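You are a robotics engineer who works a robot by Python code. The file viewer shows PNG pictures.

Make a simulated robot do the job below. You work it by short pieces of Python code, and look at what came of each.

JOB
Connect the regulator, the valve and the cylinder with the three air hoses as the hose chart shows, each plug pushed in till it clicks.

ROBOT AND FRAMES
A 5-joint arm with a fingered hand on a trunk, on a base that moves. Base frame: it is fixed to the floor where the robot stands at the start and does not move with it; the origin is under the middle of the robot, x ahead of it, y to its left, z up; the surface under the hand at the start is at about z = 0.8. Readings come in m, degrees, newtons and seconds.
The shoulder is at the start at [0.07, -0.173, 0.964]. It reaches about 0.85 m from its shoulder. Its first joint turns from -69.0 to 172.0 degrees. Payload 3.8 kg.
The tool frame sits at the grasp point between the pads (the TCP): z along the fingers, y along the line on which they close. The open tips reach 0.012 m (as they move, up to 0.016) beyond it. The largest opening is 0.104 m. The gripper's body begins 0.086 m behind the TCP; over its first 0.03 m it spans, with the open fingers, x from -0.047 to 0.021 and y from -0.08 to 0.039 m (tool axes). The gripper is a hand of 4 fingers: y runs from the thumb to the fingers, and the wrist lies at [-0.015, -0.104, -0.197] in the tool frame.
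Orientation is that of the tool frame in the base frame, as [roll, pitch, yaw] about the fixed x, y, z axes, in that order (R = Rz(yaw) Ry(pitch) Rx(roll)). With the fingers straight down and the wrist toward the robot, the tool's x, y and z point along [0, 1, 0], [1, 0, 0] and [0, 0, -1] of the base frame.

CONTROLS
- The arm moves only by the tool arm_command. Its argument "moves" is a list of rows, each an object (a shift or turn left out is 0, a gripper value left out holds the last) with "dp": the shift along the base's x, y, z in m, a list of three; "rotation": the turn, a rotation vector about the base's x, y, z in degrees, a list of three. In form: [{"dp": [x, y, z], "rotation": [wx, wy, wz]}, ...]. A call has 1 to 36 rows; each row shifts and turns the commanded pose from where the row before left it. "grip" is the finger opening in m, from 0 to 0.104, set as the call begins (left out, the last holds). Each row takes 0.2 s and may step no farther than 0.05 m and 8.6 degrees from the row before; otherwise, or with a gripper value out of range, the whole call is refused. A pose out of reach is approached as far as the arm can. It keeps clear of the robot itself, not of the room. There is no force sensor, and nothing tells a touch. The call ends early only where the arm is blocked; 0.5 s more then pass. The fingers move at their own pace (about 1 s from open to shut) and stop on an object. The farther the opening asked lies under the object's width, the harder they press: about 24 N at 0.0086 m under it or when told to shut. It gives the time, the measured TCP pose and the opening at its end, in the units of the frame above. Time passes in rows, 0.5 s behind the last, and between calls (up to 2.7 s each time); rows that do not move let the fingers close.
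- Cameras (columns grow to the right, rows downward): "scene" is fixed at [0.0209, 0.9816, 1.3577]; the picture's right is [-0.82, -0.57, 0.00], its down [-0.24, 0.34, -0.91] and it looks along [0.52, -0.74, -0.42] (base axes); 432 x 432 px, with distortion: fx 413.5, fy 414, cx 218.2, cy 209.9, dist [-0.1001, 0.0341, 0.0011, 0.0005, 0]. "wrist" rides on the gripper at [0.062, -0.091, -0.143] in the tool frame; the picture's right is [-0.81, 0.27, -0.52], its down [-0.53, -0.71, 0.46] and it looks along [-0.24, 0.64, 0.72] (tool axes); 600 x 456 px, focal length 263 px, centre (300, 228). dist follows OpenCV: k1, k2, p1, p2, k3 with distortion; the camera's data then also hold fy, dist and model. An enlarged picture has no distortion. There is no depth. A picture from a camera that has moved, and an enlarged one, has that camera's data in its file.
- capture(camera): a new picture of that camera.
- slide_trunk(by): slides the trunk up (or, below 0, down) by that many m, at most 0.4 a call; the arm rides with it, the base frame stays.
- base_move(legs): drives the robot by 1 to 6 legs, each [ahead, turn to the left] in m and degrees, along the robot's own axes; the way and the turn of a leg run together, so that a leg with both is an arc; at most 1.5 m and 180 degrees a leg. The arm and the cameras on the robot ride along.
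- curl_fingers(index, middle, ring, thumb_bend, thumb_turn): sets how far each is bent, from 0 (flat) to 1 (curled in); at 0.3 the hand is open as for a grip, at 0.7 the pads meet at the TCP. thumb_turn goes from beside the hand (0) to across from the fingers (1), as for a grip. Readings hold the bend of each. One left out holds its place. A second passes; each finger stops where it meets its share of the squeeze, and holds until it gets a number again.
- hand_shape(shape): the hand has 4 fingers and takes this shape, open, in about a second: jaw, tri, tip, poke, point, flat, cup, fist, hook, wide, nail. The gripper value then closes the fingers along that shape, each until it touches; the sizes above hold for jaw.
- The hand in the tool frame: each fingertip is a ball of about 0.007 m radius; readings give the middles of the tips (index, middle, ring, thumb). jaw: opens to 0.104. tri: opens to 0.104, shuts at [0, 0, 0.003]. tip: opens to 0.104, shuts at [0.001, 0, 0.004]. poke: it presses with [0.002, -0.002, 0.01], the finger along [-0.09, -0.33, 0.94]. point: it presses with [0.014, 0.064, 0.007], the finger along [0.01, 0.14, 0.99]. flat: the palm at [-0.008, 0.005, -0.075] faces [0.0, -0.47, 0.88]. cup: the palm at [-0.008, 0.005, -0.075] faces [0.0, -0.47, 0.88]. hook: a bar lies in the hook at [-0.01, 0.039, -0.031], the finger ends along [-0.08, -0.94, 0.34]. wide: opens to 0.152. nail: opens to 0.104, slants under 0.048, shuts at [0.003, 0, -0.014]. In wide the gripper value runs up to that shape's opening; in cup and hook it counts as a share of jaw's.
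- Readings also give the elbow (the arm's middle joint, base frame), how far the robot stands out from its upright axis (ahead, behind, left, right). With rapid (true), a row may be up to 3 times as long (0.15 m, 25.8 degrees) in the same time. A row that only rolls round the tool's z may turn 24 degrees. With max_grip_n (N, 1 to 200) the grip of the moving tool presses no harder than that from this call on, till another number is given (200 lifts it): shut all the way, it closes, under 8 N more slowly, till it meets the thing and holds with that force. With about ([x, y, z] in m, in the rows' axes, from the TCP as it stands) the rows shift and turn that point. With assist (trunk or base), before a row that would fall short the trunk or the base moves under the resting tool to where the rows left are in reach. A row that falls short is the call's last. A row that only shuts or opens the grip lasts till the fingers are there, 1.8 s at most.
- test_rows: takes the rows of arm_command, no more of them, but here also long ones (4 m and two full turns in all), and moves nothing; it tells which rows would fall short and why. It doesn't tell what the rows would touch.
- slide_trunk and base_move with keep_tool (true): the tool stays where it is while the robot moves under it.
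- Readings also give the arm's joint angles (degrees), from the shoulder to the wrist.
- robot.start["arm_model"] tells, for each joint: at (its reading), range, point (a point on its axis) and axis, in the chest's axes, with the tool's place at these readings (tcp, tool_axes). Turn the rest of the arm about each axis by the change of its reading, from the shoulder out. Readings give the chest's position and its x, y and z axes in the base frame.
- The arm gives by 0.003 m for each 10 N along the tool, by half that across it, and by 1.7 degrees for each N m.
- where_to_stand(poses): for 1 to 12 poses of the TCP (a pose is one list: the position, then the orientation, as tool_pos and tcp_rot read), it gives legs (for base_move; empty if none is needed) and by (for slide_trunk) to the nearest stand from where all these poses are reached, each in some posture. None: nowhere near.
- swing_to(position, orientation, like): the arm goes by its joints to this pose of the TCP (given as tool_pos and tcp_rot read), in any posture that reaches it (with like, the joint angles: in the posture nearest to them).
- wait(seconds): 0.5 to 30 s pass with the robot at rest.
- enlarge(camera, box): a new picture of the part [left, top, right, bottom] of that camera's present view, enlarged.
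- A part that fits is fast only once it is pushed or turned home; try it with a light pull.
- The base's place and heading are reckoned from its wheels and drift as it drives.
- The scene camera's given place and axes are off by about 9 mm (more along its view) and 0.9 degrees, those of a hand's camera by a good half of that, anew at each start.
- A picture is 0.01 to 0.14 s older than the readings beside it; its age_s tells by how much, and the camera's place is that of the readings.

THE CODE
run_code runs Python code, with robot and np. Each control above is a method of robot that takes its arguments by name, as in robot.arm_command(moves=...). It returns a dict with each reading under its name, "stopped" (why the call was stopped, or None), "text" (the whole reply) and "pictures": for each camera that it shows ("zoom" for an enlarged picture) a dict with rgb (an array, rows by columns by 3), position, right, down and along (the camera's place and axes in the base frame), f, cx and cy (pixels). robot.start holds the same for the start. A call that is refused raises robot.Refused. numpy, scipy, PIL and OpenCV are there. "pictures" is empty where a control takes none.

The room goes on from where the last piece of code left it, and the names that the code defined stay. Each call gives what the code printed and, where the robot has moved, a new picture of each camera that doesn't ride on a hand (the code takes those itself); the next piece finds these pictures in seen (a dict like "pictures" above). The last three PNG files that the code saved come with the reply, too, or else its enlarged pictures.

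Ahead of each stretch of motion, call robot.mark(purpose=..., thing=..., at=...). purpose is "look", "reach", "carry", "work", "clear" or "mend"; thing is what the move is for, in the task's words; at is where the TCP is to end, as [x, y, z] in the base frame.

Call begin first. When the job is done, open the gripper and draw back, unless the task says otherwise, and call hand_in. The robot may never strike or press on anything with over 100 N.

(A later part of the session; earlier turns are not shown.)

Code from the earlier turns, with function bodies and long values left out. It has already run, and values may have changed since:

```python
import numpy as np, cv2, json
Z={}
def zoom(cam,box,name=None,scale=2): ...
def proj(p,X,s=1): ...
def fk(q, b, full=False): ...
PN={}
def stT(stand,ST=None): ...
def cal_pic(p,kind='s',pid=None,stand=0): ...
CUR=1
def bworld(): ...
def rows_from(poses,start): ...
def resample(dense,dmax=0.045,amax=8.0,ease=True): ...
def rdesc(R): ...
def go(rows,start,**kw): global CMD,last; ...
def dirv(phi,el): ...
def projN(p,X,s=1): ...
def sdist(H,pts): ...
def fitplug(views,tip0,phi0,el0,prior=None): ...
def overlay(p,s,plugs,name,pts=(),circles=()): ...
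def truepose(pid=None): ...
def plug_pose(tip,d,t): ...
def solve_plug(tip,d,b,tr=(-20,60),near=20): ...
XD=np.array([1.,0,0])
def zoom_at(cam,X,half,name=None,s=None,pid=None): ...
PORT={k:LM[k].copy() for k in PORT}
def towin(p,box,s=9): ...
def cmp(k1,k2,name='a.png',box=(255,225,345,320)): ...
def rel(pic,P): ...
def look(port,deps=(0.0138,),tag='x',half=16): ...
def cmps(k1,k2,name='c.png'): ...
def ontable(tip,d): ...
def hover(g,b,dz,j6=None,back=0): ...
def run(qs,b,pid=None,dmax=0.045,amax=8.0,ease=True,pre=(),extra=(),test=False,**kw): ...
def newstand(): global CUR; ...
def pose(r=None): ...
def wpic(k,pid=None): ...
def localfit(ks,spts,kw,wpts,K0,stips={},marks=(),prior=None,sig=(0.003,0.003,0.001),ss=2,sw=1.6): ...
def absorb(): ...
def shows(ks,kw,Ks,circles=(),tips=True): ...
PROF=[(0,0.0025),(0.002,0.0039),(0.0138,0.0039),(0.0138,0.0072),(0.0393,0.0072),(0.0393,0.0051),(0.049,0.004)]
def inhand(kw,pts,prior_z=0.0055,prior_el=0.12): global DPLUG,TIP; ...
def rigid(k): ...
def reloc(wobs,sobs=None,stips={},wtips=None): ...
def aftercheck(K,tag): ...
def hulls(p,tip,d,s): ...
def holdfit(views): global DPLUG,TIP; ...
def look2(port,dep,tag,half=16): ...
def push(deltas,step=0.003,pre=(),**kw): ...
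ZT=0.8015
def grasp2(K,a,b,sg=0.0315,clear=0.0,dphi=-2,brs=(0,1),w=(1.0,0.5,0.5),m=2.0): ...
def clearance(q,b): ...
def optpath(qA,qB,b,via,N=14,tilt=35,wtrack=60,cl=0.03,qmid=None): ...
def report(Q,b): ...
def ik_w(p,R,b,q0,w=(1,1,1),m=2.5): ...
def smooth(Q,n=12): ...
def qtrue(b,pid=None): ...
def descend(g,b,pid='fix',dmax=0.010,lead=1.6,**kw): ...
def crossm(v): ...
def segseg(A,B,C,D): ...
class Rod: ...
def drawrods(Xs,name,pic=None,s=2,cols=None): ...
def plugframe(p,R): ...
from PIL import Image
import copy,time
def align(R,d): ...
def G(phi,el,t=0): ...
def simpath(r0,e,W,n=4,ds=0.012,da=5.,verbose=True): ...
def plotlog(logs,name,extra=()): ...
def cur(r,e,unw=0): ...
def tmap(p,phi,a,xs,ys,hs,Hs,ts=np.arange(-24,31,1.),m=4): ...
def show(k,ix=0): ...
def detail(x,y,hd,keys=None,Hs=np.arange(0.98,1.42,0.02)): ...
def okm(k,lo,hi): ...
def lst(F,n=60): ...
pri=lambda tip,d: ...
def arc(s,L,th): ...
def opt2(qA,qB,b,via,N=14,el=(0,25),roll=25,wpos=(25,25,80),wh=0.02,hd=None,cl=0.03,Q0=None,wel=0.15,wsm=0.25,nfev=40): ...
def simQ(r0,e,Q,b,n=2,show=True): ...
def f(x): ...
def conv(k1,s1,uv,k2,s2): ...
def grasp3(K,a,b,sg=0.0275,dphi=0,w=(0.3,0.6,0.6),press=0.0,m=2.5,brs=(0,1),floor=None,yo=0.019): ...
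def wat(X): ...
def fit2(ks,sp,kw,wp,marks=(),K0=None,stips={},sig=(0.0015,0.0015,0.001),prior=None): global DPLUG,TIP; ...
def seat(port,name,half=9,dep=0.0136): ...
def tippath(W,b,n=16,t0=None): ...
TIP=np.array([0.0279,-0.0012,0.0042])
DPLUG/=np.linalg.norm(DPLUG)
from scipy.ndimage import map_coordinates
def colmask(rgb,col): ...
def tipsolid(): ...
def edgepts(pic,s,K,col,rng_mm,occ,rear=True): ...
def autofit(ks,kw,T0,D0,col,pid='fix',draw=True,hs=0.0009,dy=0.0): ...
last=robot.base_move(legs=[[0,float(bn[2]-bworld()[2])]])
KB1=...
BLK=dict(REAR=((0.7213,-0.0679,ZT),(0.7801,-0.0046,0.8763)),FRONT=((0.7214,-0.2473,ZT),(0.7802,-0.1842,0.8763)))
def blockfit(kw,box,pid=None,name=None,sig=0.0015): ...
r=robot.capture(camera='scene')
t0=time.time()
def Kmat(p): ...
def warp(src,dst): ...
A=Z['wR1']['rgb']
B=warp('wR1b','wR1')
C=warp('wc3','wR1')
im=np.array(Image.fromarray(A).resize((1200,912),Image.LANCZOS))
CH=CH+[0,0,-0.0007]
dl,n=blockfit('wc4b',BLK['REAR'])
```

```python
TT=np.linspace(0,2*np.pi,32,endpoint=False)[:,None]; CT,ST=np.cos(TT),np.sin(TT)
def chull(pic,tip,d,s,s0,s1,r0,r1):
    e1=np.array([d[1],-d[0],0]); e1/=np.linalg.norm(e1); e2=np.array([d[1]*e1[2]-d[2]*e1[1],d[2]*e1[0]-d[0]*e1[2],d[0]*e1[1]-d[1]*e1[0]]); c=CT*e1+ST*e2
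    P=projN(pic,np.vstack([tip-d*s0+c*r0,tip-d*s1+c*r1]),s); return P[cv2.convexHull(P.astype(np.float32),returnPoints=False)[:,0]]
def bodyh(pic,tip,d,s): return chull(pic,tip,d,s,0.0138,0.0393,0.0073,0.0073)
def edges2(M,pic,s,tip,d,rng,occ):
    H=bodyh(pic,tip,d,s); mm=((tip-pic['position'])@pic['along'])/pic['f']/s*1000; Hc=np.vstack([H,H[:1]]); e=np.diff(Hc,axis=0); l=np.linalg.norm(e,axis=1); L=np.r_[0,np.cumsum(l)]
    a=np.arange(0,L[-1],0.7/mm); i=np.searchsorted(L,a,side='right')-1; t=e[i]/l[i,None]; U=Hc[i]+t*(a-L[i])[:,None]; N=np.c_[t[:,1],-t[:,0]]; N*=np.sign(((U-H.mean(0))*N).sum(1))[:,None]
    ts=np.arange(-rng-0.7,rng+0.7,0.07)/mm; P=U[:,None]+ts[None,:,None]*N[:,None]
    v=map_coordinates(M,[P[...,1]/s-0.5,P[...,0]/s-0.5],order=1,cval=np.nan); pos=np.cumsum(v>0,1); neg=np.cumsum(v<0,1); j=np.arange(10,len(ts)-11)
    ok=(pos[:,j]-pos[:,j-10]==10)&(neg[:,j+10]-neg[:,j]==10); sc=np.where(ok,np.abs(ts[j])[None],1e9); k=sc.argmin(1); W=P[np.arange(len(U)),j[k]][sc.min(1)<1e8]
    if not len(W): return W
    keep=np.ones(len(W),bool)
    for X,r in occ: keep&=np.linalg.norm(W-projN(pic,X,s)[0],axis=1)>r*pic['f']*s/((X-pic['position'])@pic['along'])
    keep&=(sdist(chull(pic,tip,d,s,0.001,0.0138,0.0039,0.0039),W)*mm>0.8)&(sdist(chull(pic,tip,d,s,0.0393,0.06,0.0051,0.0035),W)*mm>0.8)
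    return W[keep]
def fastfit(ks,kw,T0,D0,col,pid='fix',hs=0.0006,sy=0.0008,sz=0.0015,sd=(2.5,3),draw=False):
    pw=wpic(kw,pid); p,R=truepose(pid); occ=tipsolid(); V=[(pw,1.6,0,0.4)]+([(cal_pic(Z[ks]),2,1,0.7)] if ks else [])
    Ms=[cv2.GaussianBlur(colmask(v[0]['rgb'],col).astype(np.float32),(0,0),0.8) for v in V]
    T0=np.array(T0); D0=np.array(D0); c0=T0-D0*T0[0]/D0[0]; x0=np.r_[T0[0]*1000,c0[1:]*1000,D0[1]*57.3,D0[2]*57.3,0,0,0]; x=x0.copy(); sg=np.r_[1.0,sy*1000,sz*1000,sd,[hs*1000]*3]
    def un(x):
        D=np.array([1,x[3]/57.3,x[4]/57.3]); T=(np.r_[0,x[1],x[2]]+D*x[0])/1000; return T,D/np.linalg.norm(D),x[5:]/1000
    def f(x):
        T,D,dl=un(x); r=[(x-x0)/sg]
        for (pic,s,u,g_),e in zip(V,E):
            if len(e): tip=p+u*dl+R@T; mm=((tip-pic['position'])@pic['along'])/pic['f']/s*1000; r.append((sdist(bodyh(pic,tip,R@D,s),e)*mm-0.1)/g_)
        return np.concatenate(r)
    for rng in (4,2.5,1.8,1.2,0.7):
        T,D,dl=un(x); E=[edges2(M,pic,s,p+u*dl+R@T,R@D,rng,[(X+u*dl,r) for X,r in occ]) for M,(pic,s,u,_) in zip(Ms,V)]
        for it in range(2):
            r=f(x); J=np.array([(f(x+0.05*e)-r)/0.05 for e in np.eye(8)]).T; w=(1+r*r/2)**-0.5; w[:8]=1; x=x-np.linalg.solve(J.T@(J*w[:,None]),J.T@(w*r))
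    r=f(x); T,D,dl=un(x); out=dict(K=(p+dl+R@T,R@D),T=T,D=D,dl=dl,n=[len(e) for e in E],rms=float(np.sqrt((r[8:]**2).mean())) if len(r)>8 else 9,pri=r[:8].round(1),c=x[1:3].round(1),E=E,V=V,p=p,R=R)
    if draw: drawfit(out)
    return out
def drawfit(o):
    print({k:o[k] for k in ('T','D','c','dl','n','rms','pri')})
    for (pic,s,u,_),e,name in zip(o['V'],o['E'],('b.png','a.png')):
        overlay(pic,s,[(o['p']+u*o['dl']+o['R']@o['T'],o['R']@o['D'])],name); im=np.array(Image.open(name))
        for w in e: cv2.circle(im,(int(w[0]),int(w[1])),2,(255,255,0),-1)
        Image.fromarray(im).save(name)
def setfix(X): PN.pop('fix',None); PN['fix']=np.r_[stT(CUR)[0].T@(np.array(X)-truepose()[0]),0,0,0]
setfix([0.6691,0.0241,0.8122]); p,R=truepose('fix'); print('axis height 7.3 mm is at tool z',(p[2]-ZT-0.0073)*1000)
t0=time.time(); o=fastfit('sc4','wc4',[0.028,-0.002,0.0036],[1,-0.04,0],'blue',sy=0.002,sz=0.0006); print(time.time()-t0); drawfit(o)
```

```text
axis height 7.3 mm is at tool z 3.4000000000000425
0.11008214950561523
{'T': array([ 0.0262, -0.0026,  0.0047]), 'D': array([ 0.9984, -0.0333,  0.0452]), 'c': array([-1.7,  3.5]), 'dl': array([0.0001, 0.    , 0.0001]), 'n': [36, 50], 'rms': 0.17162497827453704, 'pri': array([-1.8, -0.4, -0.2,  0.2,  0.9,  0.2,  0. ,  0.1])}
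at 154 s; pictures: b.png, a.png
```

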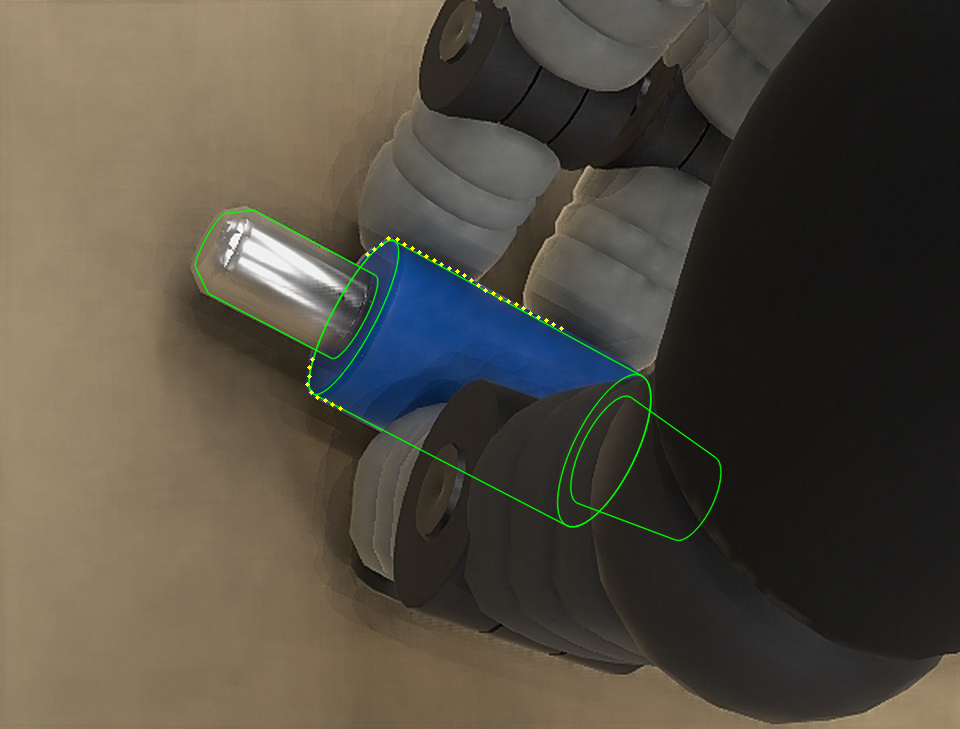

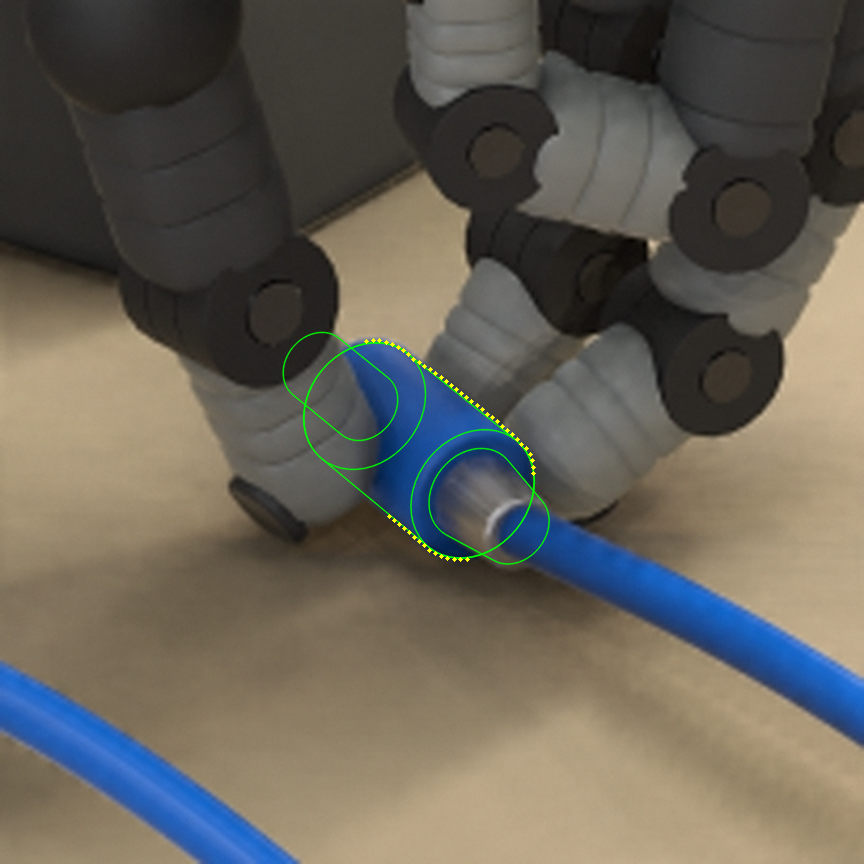

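```python
SFULL=cal_pic(robot.capture(camera='scene')['pictures']['scene'])
def sbox(X,half=11): u=proj(SFULL,X); return [int(round(u[0]-half)),int(round(u[1]-half)),int(round(u[0]+half)),int(round(u[1]+half))]
def mkrows(qs,b,pid,dmax,amax):
    dense=[truepose(pid)]+[fk(q,b) for q in qs[1:]]; ps=resample(dense,dmax,amax,True); Rs,_=stT(CUR)
    return rows_from([(Rs.T@p,Rs.T@R) for p,R in ps],(Rs.T@dense[0][0],Rs.T@dense[0][1]))
def feedrows(tip,d,t,b,steps):
    Rs,_=stT(CUR); P=[plug_pose(tip,d,t)]
    for s_ in steps:
        tip=tip+XD*s_; t=solve_plug(tip,d,b,tr=(t-14,t+14),near=t)[0]; P.append(plug_pose(tip,d,t))
    P=[(Rs.T@a,Rs.T@B) for a,B in P]; return rows_from(P[1:],P[0])
def quickin(port,col,rowsA,rowsB,pend,wbox,tag,gap,blk,lift=0.0004):
    global TIP,DPLUG
    box=sbox(pend-XD*0.003); O=PORT[port]; t0=time.time()
    go(rowsA,pose()); ta=last['time_s']
    if last['opening']<0.005: print('lost'); return None
    Z['w'+tag]=robot.enlarge(camera='wrist',box=wbox)['pictures']['zoom']; Z['s'+tag]=robot.enlarge(camera='scene',box=box)['pictures']['zoom']
    PN.pop('fix',None); setfix(0.5*(truepose()[0]+pend)); X=truepose('fix')[0]; o=None
    try:
        dl,n=blk('w'+tag)
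        if n>25 and np.abs(dl).max()<0.004: setfix(X+dl)
        o=fastfit('s'+tag,'w'+tag,TIP,DPLUG,col)
    except Exception as e: print('fit failed',e)
    if o is not None and o['n'][0]<10: print('plug not seen'); drawfit(o); return o
    tip=o['K'][0] if o is not None and o['rms']<1.0 else truepose('fix')[0]+truepose('fix')[1]@TIP
    cor=np.clip(O-XD*gap+[0,0,lift]-tip,-0.005,0.005); rows=copy.deepcopy(rowsB); c=stT(CUR)[0].T@cor
    rows[0]['dp']=[float(v) for v in np.array(rows[0]['dp'])+c]
    go(rows,pose()); print('correction mm',cor*1000,'stop lasted',round(last['time_s']-ta-0.5-0.2*len(rows),2))
    if o is not None: drawfit(o); TIP,DPLUG=o['T'],o['D']
    PN.pop('fix',None); return o
setfix([0.6691,0.0241,0.8122]); p,R=truepose('fix'); b=bworld()
TIP=np.array([0.0265,-0.0018,0.0043]); DPLUG=np.array([1.,-0.005,0.0]); DPLUG/=np.linalg.norm(DPLUG)
tip=p+R@TIP; d=R@DPLUG; h0=np.degrees(np.arctan2(d[1],d[0])); gap=0.005
W=[[*tip,h0,1.4],[0.694,0.002,0.823,-26,3],[0.704,-0.022,0.838,-13,3],[*(PORT['REAR']-XD*gap),-2,1.5]]
Q=tippath(W,b,t0=0); report(Q[::3],b)
rowsA=mkrows(Q,b,'fix',0.022,8.0); pend,Rend=fk(Q[-1],b)
rowsB=feedrows(PORT['REAR']-XD*gap,dirv(-2,1.5),rdesc(Rend)[2],b,[0.0012,0.004,0.004,0.004])
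print(len(rowsA),robot.test_rows(moves=rowsA+rowsB)['text'].split('\n')[0]); print(rowsB, last['time_s'])
```

```text
[ 35.  33.  32. -98. 133.] [0.669 0.024 0.812] [-31.   1.   1.] elbow [0.44 0.09 1.11] clear -0.002
[  30.   34.   41. -102.  132.] [0.669 0.015 0.823] [-28.   3.  -1.] elbow [0.43 0.07 1.1 ] clear 0.008
[  27.   36.   47. -103.  128.] [0.671 0.004 0.832] [-23.   3.  -1.] elbow [0.42 0.06 1.09] clear 0.016
[  24.   37.   52. -102.  123.] [ 0.675 -0.009  0.839] [-17.   3.  -2.] elbow [0.41 0.04 1.09] clear 0.022
[  21.   39.   55. -100.  118.] [ 0.68  -0.023  0.842] [-10.   3.  -3.] elbow [0.41 0.03 1.09] clear 0.026
[ 19.  41.  57. -96. 111.] [ 0.689 -0.037  0.845] [-2.  2. -4.] elbow [0.4  0.01 1.09] clear 0.012
5 every row is in reach
[{'dp': [0.0011994878201310177, -2.6347543245340554e-05, -3.1310215062863023e-06], 'rotation': [0.12884491360760666, -0.0062689521580019635, 0.003377914004236754]}, {'dp': [0.0039982303210130965, -8.949746586450757e-05, -1.1159710725183736e-05], 'rotation': [0.4519859632009371, -0.021991387165072037, 0.011849670057327033]}, {'dp': [0.003998188657069912, -9.074211048461928e-05, -1.18804011920437e-05], 'rotation': [0.46944416239211945, -0.022840816237823143, 0.012307369891067836]}, {'dp': [0.003998143444345348, -9.210060378055107e-05, -1.2677017060980234e-05], 'rotation': [0.4885712429986448, -0.023771444773224185, 0.01280882261925118]}] 154.3
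at 154 s; pictures: scene
```

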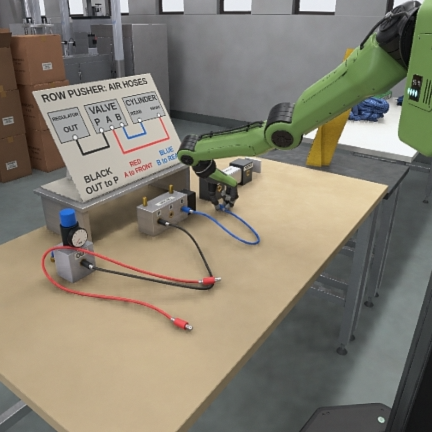

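```python
robot.mark(purpose='carry',thing='blue hose plug into cylinder port REAR',at=wat(pend+XD*0.013))
o=quickin('REAR','blue',rowsA,rowsB,pend,[100,90,400,318],'R3',gap,lambda k:blockfit(k,BLK['REAR'],'fix',sig=0.001))
seat('REAR','c.png',dep=0.008)
```

```text
stopped None | t 155.8 | world [ 0.6884 -0.0366  0.846 ] [-2.4  1.8 -3.9] | open 0.0106 | q [ 18.1  40.8  58.  -97.  111.3] | h 1.3266
   tips [[0.009, 0.0122, 0.0039], [-0.0089, 0.0119, 0.0028], [-0.0258, -0.0043, -0.0664], [-0.0001, -0.0124, 0.0026]] [0.66, 0.67, 1.0, 0.66, 1.0]
   meas-cmd [-1.376   1.3272  0.3824] [-0.2352 -0.2375 -0.1566]
block: n 80 hand fix mm [ 1.12  1.02 -0.75  0.28] rms px 1.4 sd [0.09 0.51 0.79 0.16]
stopped None | t 157.8 | world [ 0.6996 -0.0382  0.8448] [-2.8  1.2 -2.6] | open 0.0098 | q [ 21.7  40.8  52.4 -94.3 109.6] | h 1.326
   tips [[0.0088, 0.0111, 0.004], [-0.0086, 0.0104, 0.0029], [-0.0258, -0.0043, -0.0664], [-0.001, -0.011, 0.0016]] [0.66, 0.68, 1.0, 0.66, 1.0]
   meas-cmd [-1.1376 -0.7549 -0.6938] [-0.1645  0.5458 -0.3209]
correction mm [-0.9012 -0.7789 -0.5457] stop lasted 0.7
{'T': array([ 0.026 , -0.0014,  0.0035]), 'D': array([ 0.9998,  0.0189, -0.0119]), 'c': array([-1.9,  3.9]), 'dl': array([0.0004, 0.0002, 0.    ]), 'n': [40, 35], 'rms': 0.40152142645197375, 'pri': array([-0.5, -0.3, -0.3,  0.5, -0.2,  0.7,  0.4,  0.1])}
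at 158 s; pictures: scene, b.png, a.png, c.png
```

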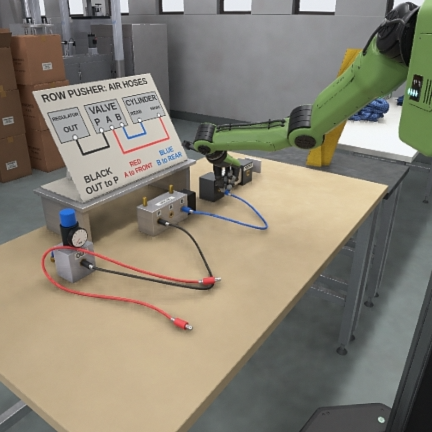

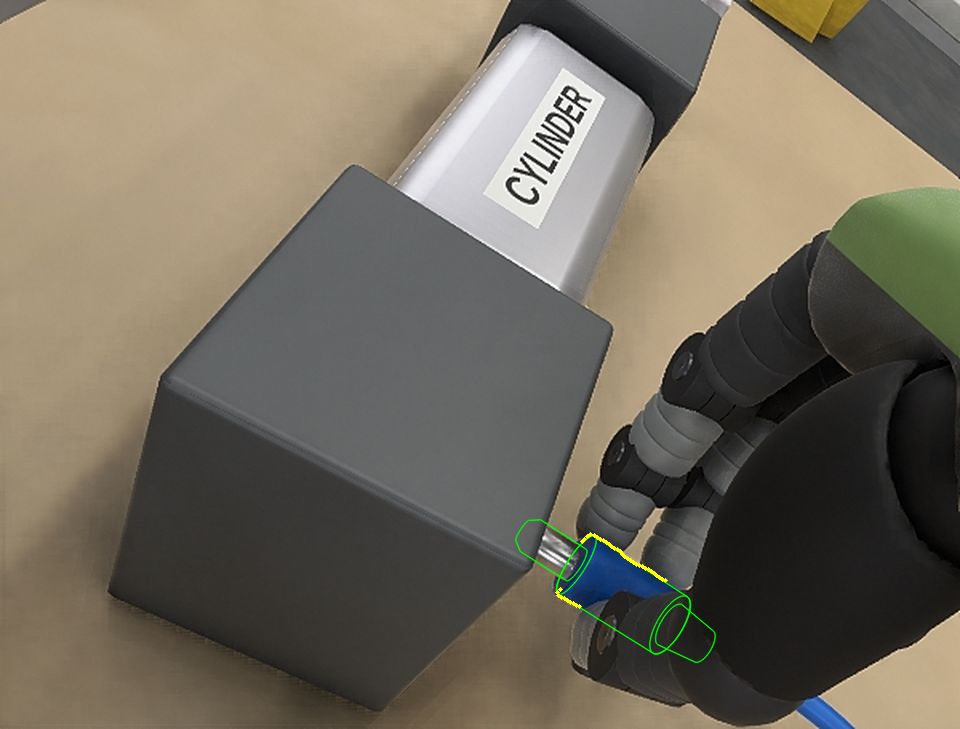

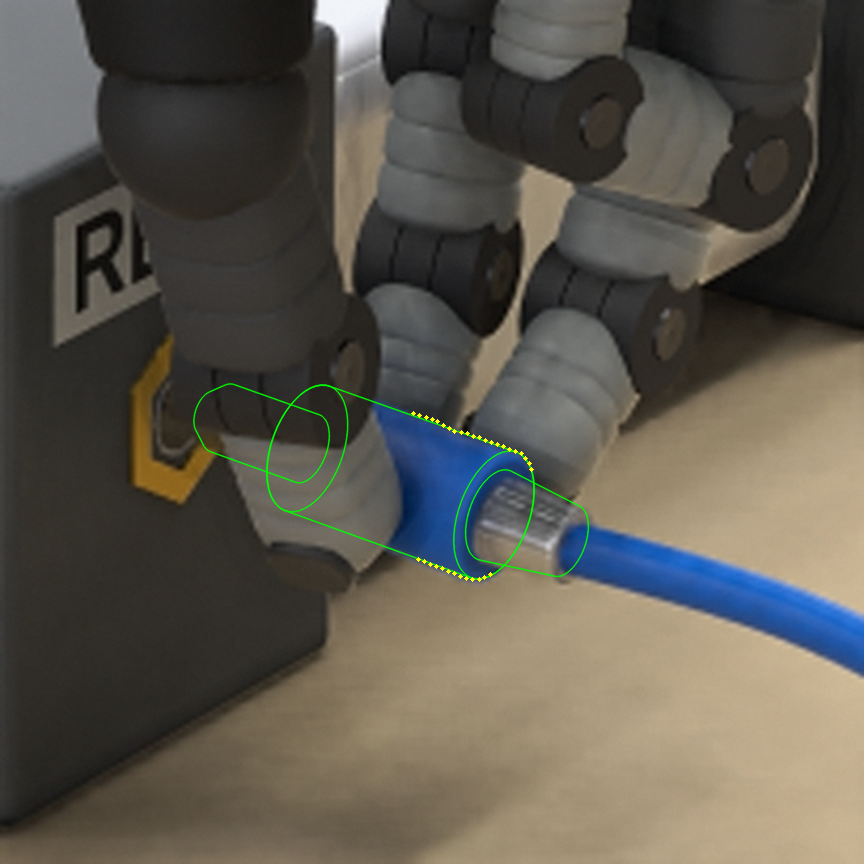

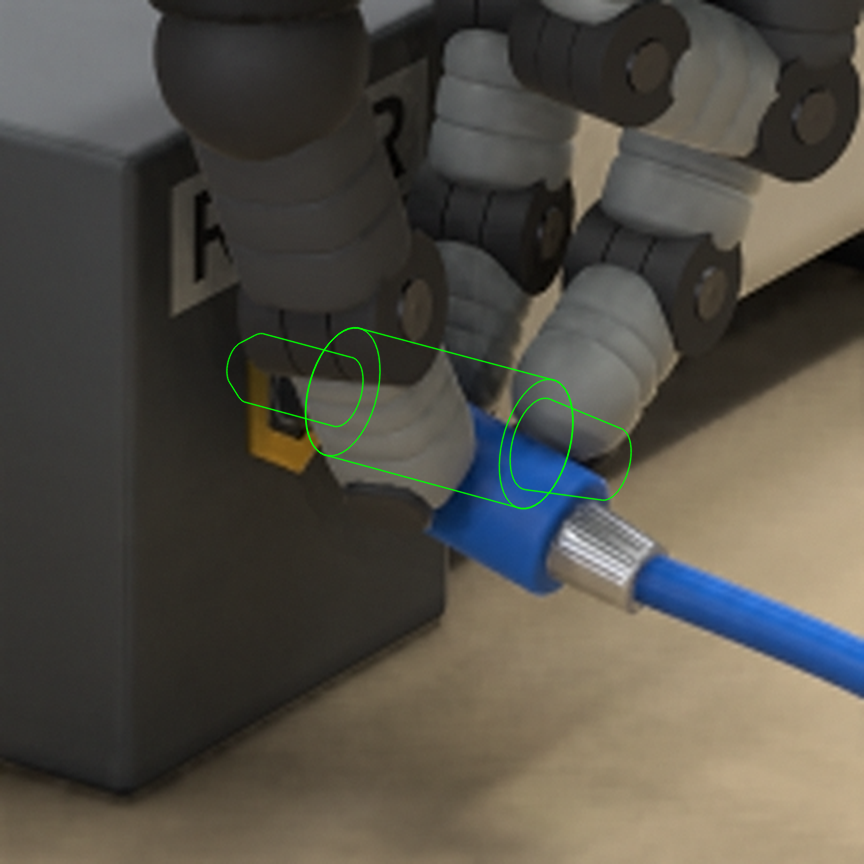

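```python
Z['sR4']=zoom_at('scene',PORT['REAR']-XD*0.022-[0,0,0.01],16,'a.png'); Z['wR4']=zoom('wrist',[190,170,400,330],'b.png',1.6); zoom('scene',[180,170,290,280],'c.png',2);
```

```text
at 158 s; pictures: a.png, b.png, c.png
```

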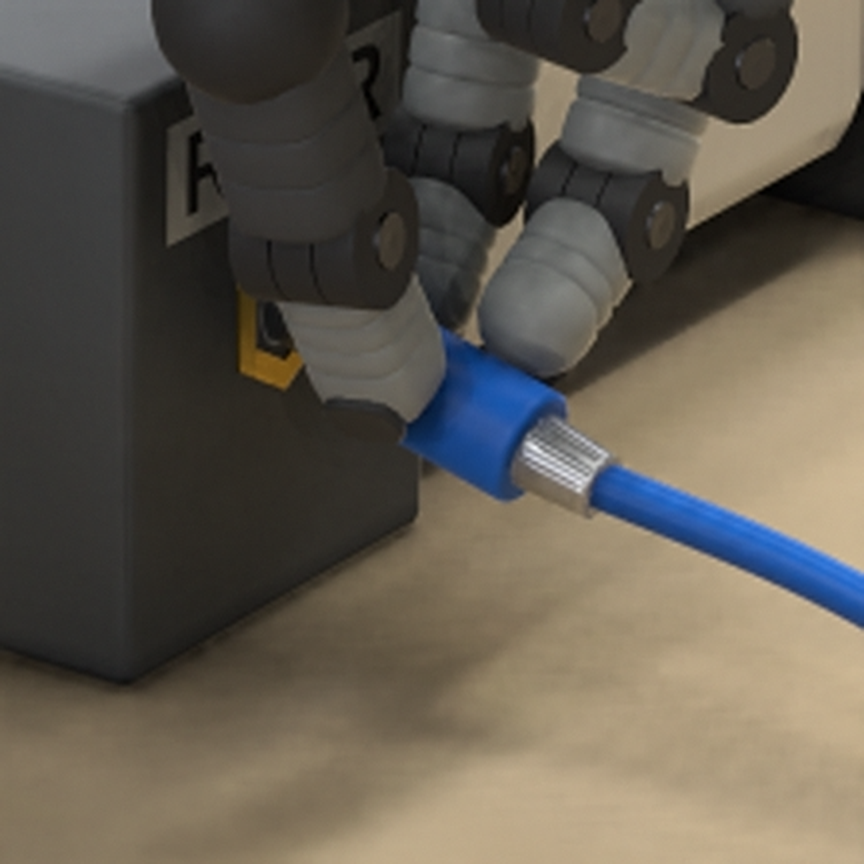

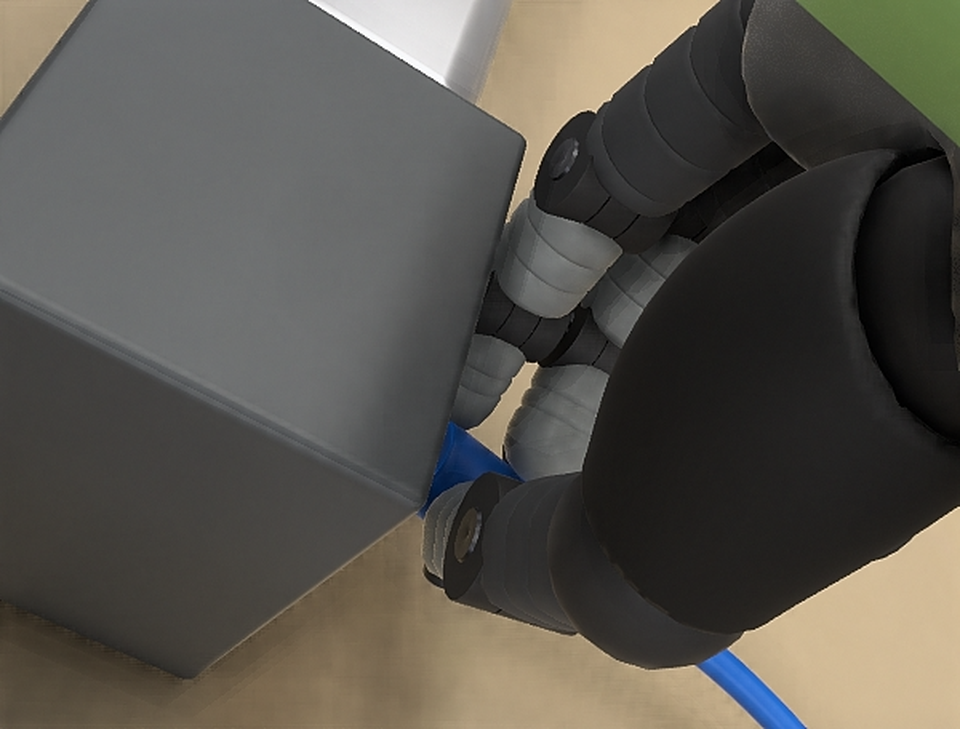

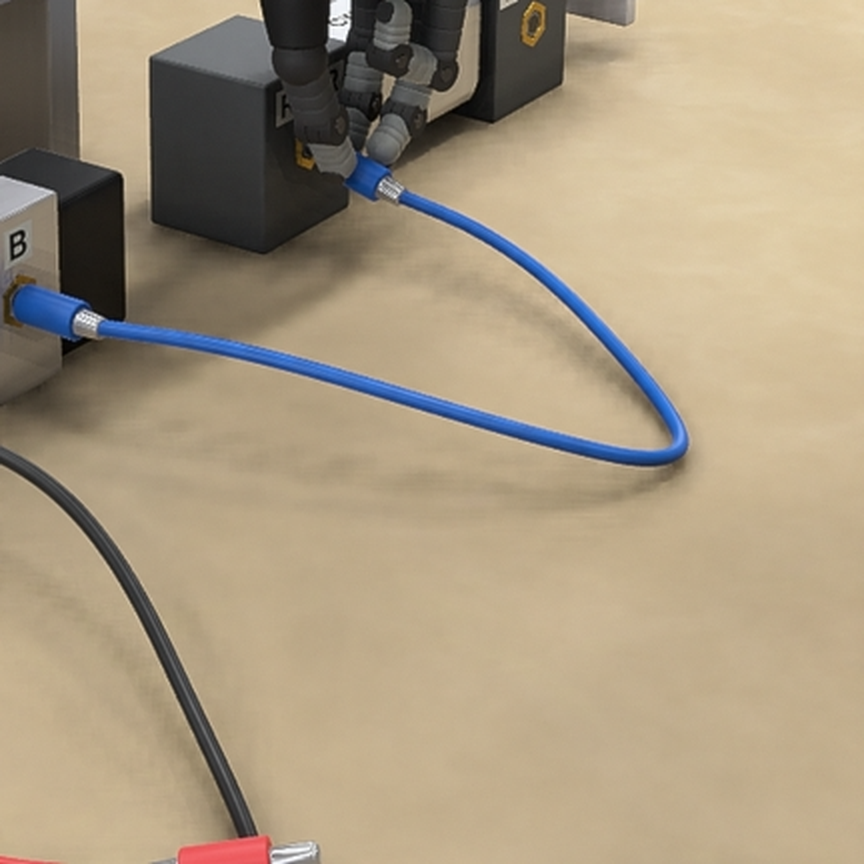

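```python
Z['sR5']=zoom_at('scene',PORT['REAR']-XD*0.022-[0,0,0.006],10,'c.png')
sp=dict(body=[(470,344),(520,372),(550,389),(420,452),(460,475),(490,493)],rear=[(566,410),(510,500)],fer=[(590,436),(615,458),(550,499),(590,516)])
wp=dict(body=[(465,431),(490,450),(515,473)])
PN.pop('fix',None); Z['wR4b']=zoom('wrist',[100,90,400,318]); dl,n=blockfit('wR4b',BLK['REAR']); setfix(truepose()[0]+dl); print(truepose('fix')[0])
V=[(cal_pic(Z['sR4']),2,sp),(wpic('wR4','fix'),1.6,wp)]
K=fitplug(V,PORT['REAR'],-3,15,prior=lambda tip,d:[(tip[1]-PORT['REAR'][1])/0.003,(d[1]+0.05)/0.08]); print((K[0]-PORT['REAR'])*1000)
p,R=truepose('fix'); print('in tool',R.T@(K[0]-p),R.T@K[1])
shows('sR5','wR4',[K],circles=[(PORT['REAR'],XD,0.0045)])
```

```text
block: n 64 hand fix mm [ 0.15  1.09 -0.77  0.29] rms px 1.8 sd [0.13 0.55 0.92 0.18]
[ 0.6998 -0.0371  0.844 ]
tip [ 0.7201 -0.0367  0.8405] phi,el [-1.514  14.4491] sd [1.03 1.36 1.3  3.56 2.56] rms mm 0.28
[-0.5055 -0.6223 -0.4916]
in tool [ 0.0202 -0.0016  0.0039] [ 0.9733 -0.0106 -0.2295]
at 158 s; pictures: c.png, a.png, b.png
```

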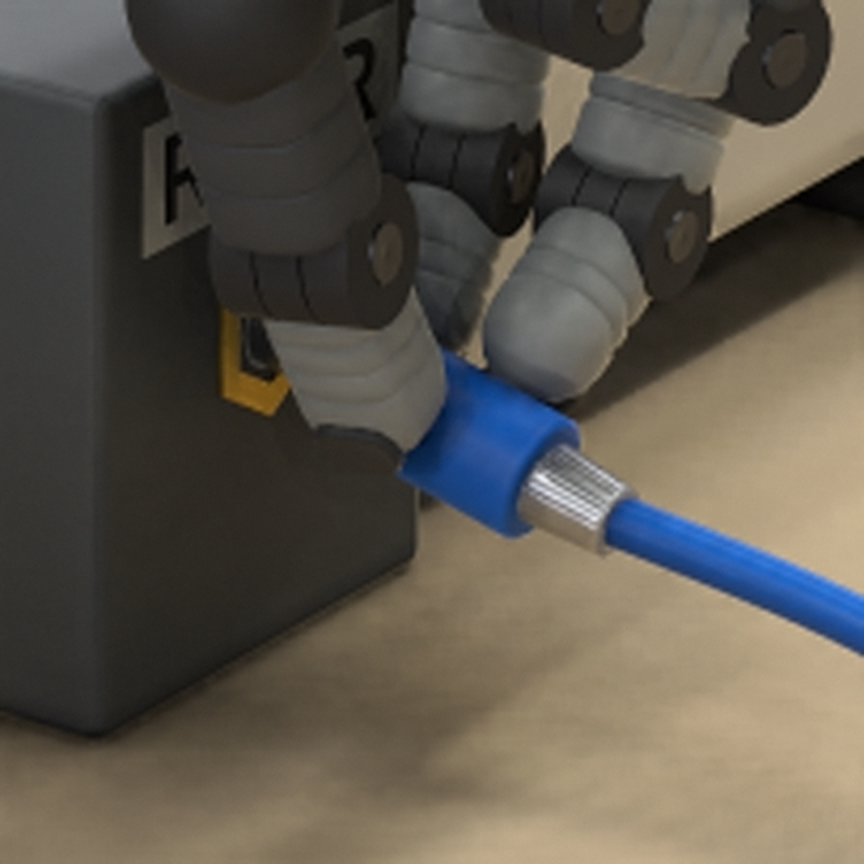

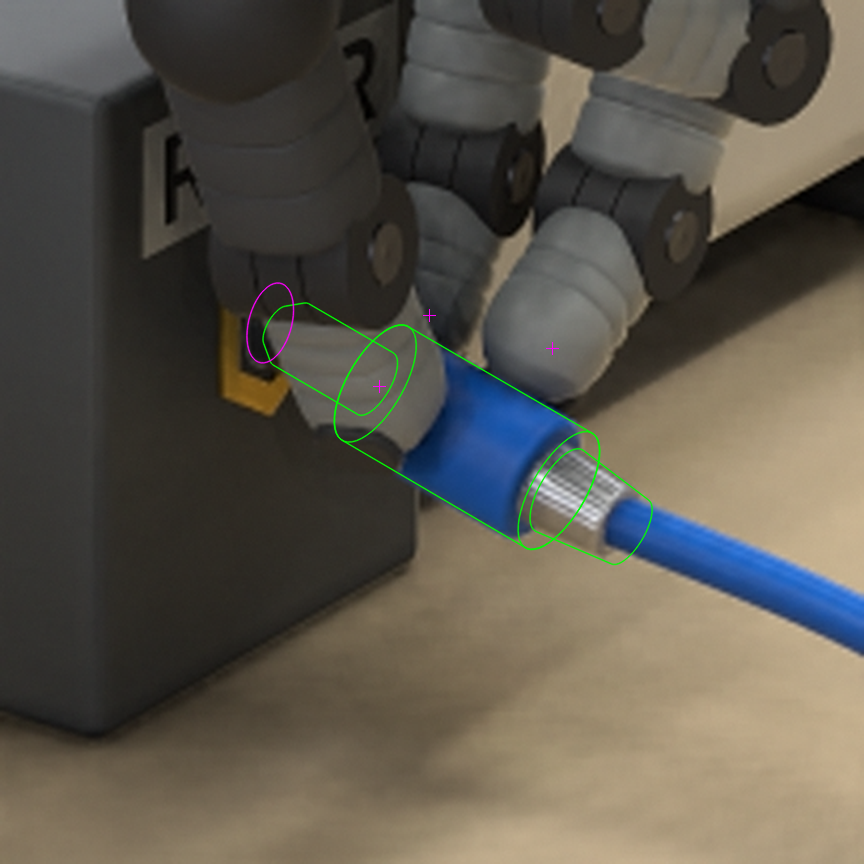

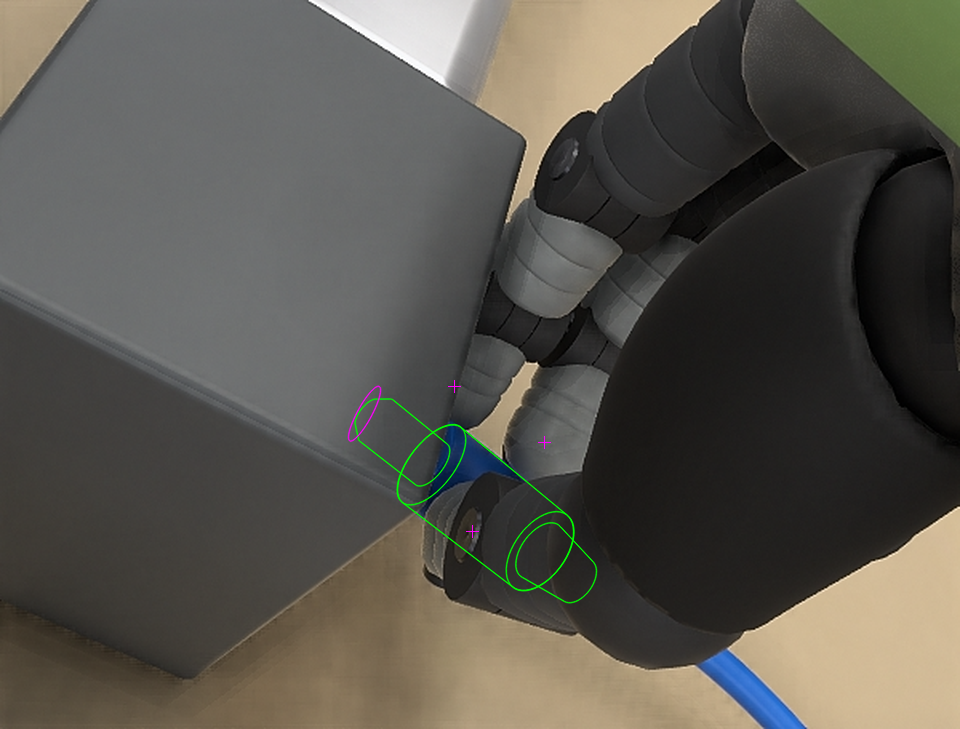

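```python
sp=dict(body=[(470,362),(520,391),(560,414),(420,480),(460,505),(495,528),(579,440),(515,537),(572,423)],fer=[(605,470),(630,490),(560,536),(598,553)],front=[(401,470)])
wp=dict(body=[(465,431),(490,450),(515,473)],front=[(449,422),(443,460)])
V=[(cal_pic(Z['sR5']),2,sp),(wpic('wR4','fix'),1.6,wp)]
K=fitplug(V,PORT['REAR']+XD*0.002,-3,15,prior=lambda tip,d:[(tip[1]-PORT['REAR'][1])/0.003,(d[1]+0.05)/0.08]); print((K[0]-PORT['REAR'])*1000)
p,R=truepose('fix'); T=R.T@(K[0]-p); D=R.T@K[1]; print('in tool',T,D)
for i in (0,1,3):
    v=np.array(last['fingertips'][i])-T; s_=-v@D; print(i,'s',s_,'radial',v+D*s_,np.linalg.norm(v+D*s_))
shows('sR5','wR4',[K],circles=[(PORT['REAR'],XD,0.0045)])
```

```text
tip [ 0.72   -0.0418  0.8365] phi,el [-13.0748   5.6007] sd [0.75 1.23 1.26 2.44 2.06] rms mm 0.72
[-0.5434 -5.7181 -4.4955]
in tool [0.0203 0.0033 0.0081] [ 0.981   0.1816 -0.0685]
0 s 0.009603747657398092 radial [-0.0021  0.0095 -0.0048] 0.0108382964157479
1 s 0.026724796245267156 radial [-0.0027  0.0119 -0.0071] 0.014100665861128082
3 s 0.02306538119624271 radial [ 0.0013 -0.0102 -0.0081] 0.013067716702498304
at 158 s; pictures: a.png, b.png
```

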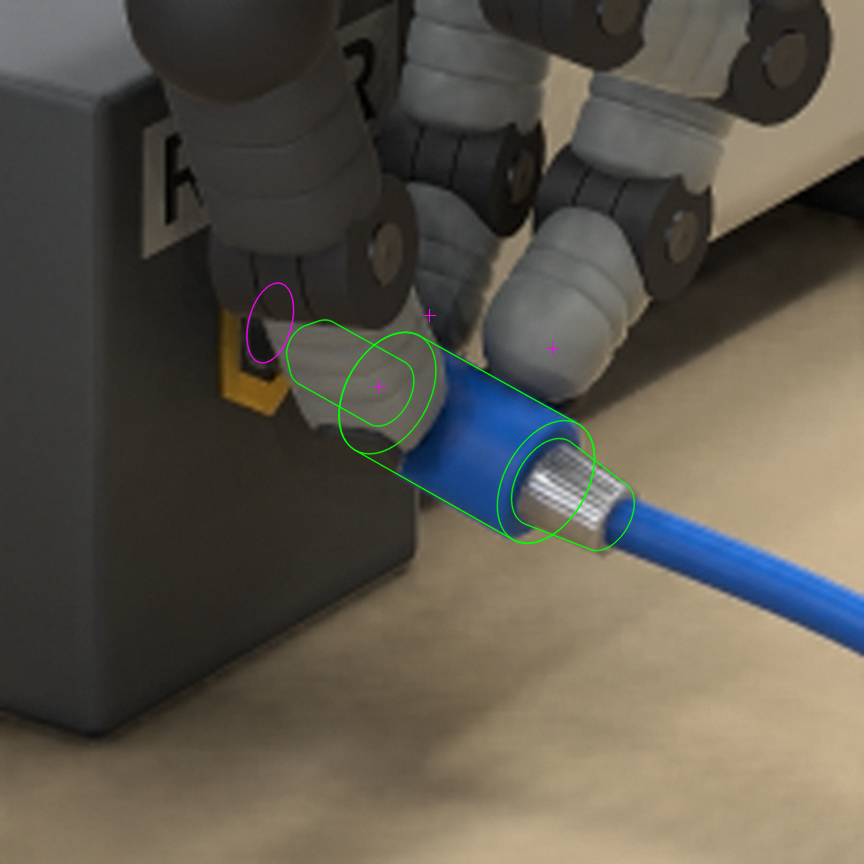

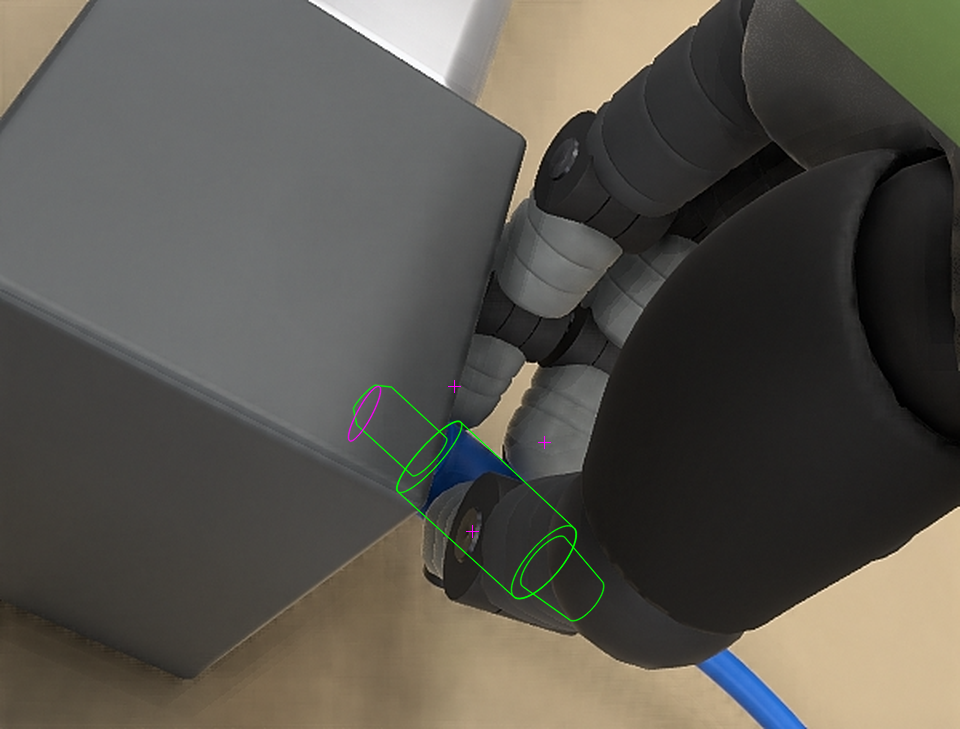

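```python
sp=dict(body=[(470,362),(520,391),(560,414),(420,480),(460,505),(495,528),(579,440),(515,537),(572,423)],fer=[(605,470),(630,490),(560,536),(598,553)])
V=[(cal_pic(Z['sR5']),2,sp),(wpic('wR4','fix'),1.6,wp)]
K=fitplug(V,PORT['REAR']+XD*0.002,-3,15,prior=lambda tip,d:[(tip[1]-PORT['REAR'][1])/0.004,(d[1]+0.05)/0.1]); print((K[0]-PORT['REAR'])*1000)
p,R=truepose('fix'); T=R.T@(K[0]-p); D=R.T@K[1]; print('in tool',T,D)
for i in (0,1,3):
    v=np.array(last['fingertips'][i])-T; s_=-v@D; print(i,'s',s_,'radial',v+D*s_,np.linalg.norm(v+D*s_))
shows('sR5','wR4',[K],circles=[(PORT['REAR'],XD,0.0045)])
Z['wR6']=zoom('wrist',[265,245,335,298],'c.png',1.6)
```

```text
tip [ 0.7229 -0.0362  0.8416] phi,el [ 0.2368 15.3937] sd [0.28 0.8  0.64 2.46 1.61] rms mm 0.18
[ 2.3269 -0.0722  0.6325]
in tool [ 0.023  -0.0022  0.0028] [ 0.9683 -0.0392 -0.2468]
0 s 0.014582931881502243 radial [-0.0001  0.0127 -0.0024] 0.012947297170018633
1 s 0.031131903659854535 radial [-0.0015  0.0114 -0.0076] 0.013750869758094341
3 s 0.02261272041167809 radial [-0.0021 -0.0097 -0.0068] 0.012020950506552048
at 158 s; pictures: a.png, b.png, c.png
```

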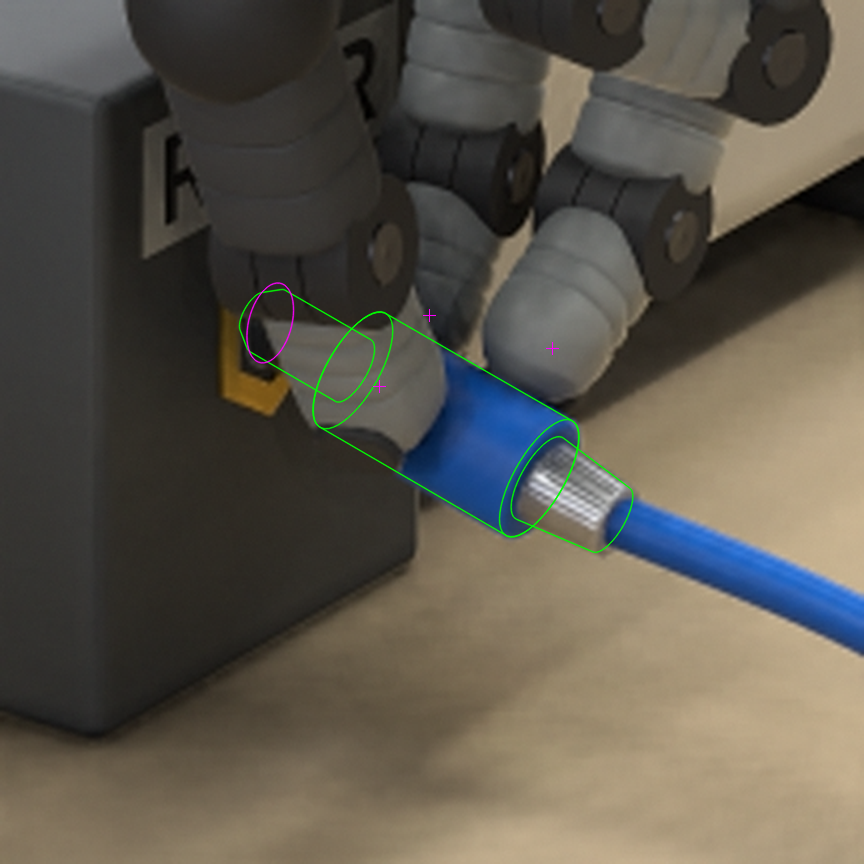

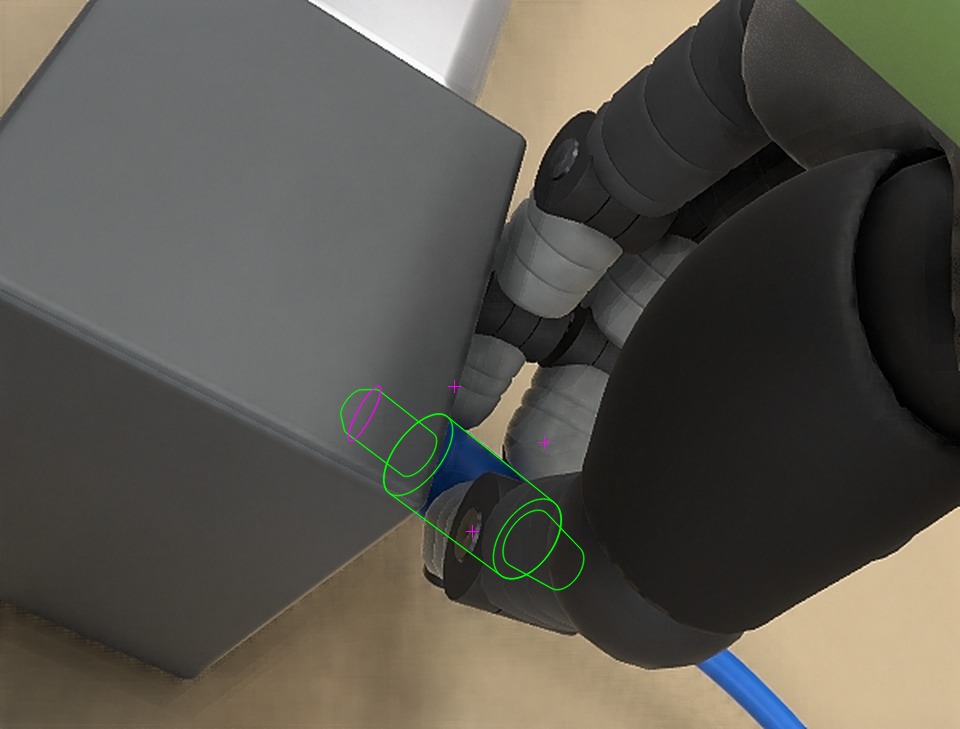

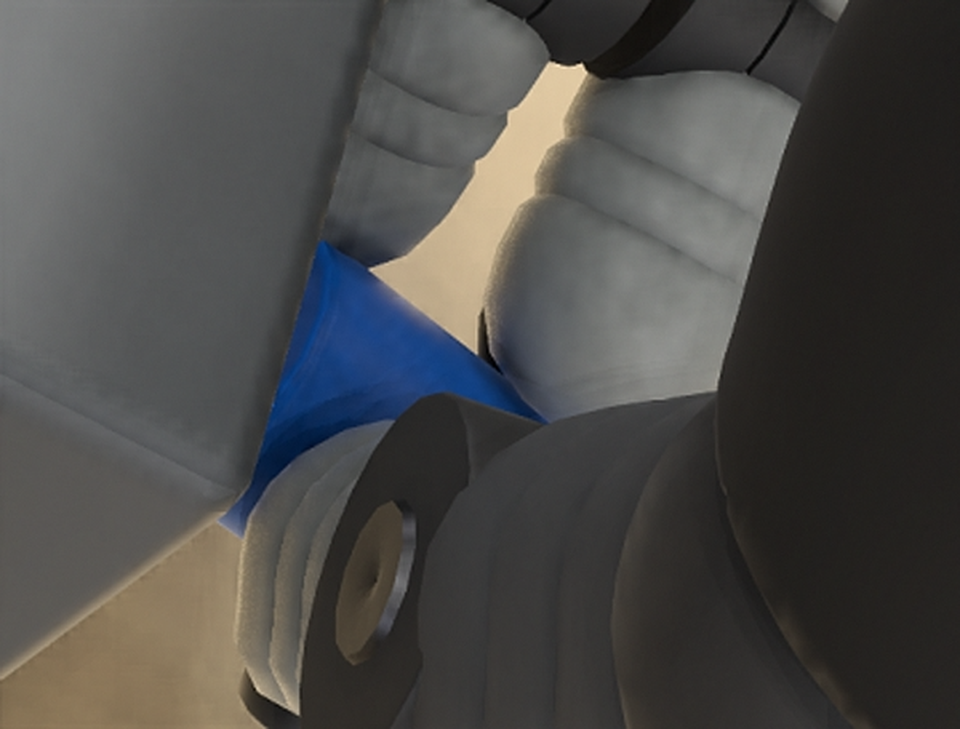

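```python
robot.mark(purpose='mend',thing='blue hose plug tilted in port REAR',at=wat(truepose('fix')[0]+[0.004,0,0.0075]))
Rs=stT(CUR)[0]
go([{'dp':list(map(float,Rs.T@np.array(v)))} for v in ([0.0007,0,0.004],[0.0008,0,0.0033],[0.0025,0,0])],pose()); PN.pop('fix',None)
seat('REAR','a.png',dep=0.006,half=14); Z['wR7']=zoom('wrist',[230,200,370,306],'b.png',1.6)
```

```text
stopped None | t 158.8 | world [ 0.7032 -0.0372  0.8485] [-2.7  1.5 -2.5] | open 0.0 | q [ 21.9  41.1  52.9 -94.6 109.4] | h 1.3262
   tips [[0.0074, 0.0051, 0.0042], [-0.0094, 0.0078, 0.0039], [-0.0252, -0.0085, -0.0561], [0.0005, -0.0071, 0.0033]] [0.7, 0.69, 0.96, 0.7, 1.0]
time_s: 158.8
tool_pos: [0.704, -0.0463, 0.8487]
tcp_rot: [177.5, -1.5, -3.5]
opening: 0.0
shape: tri
bend: [0.7, 0.69, 0.96, 0.7, 1.0]
fingertips: [[0.0074, 0.0051, 0.0042], [-0.0094, 0.0078, 0.0039], [-0.0252, -0.0085, -0.0561], [0.0005, -0.0071, 0.0033]]
joint angles: [21.9, 41.1, 0.0, 52.9, 0.0, -94.6, 109.4]
elbow: [0.417, 0.0146, 1.0979]
out of reach, approached as far as the arm can: row 2 
   meas-cmd [-0.3816  0.9917 -3.5848] [ 0.0318 -0.2805  0.092 ]
at 159 s; pictures: scene, a.png, b.png
```

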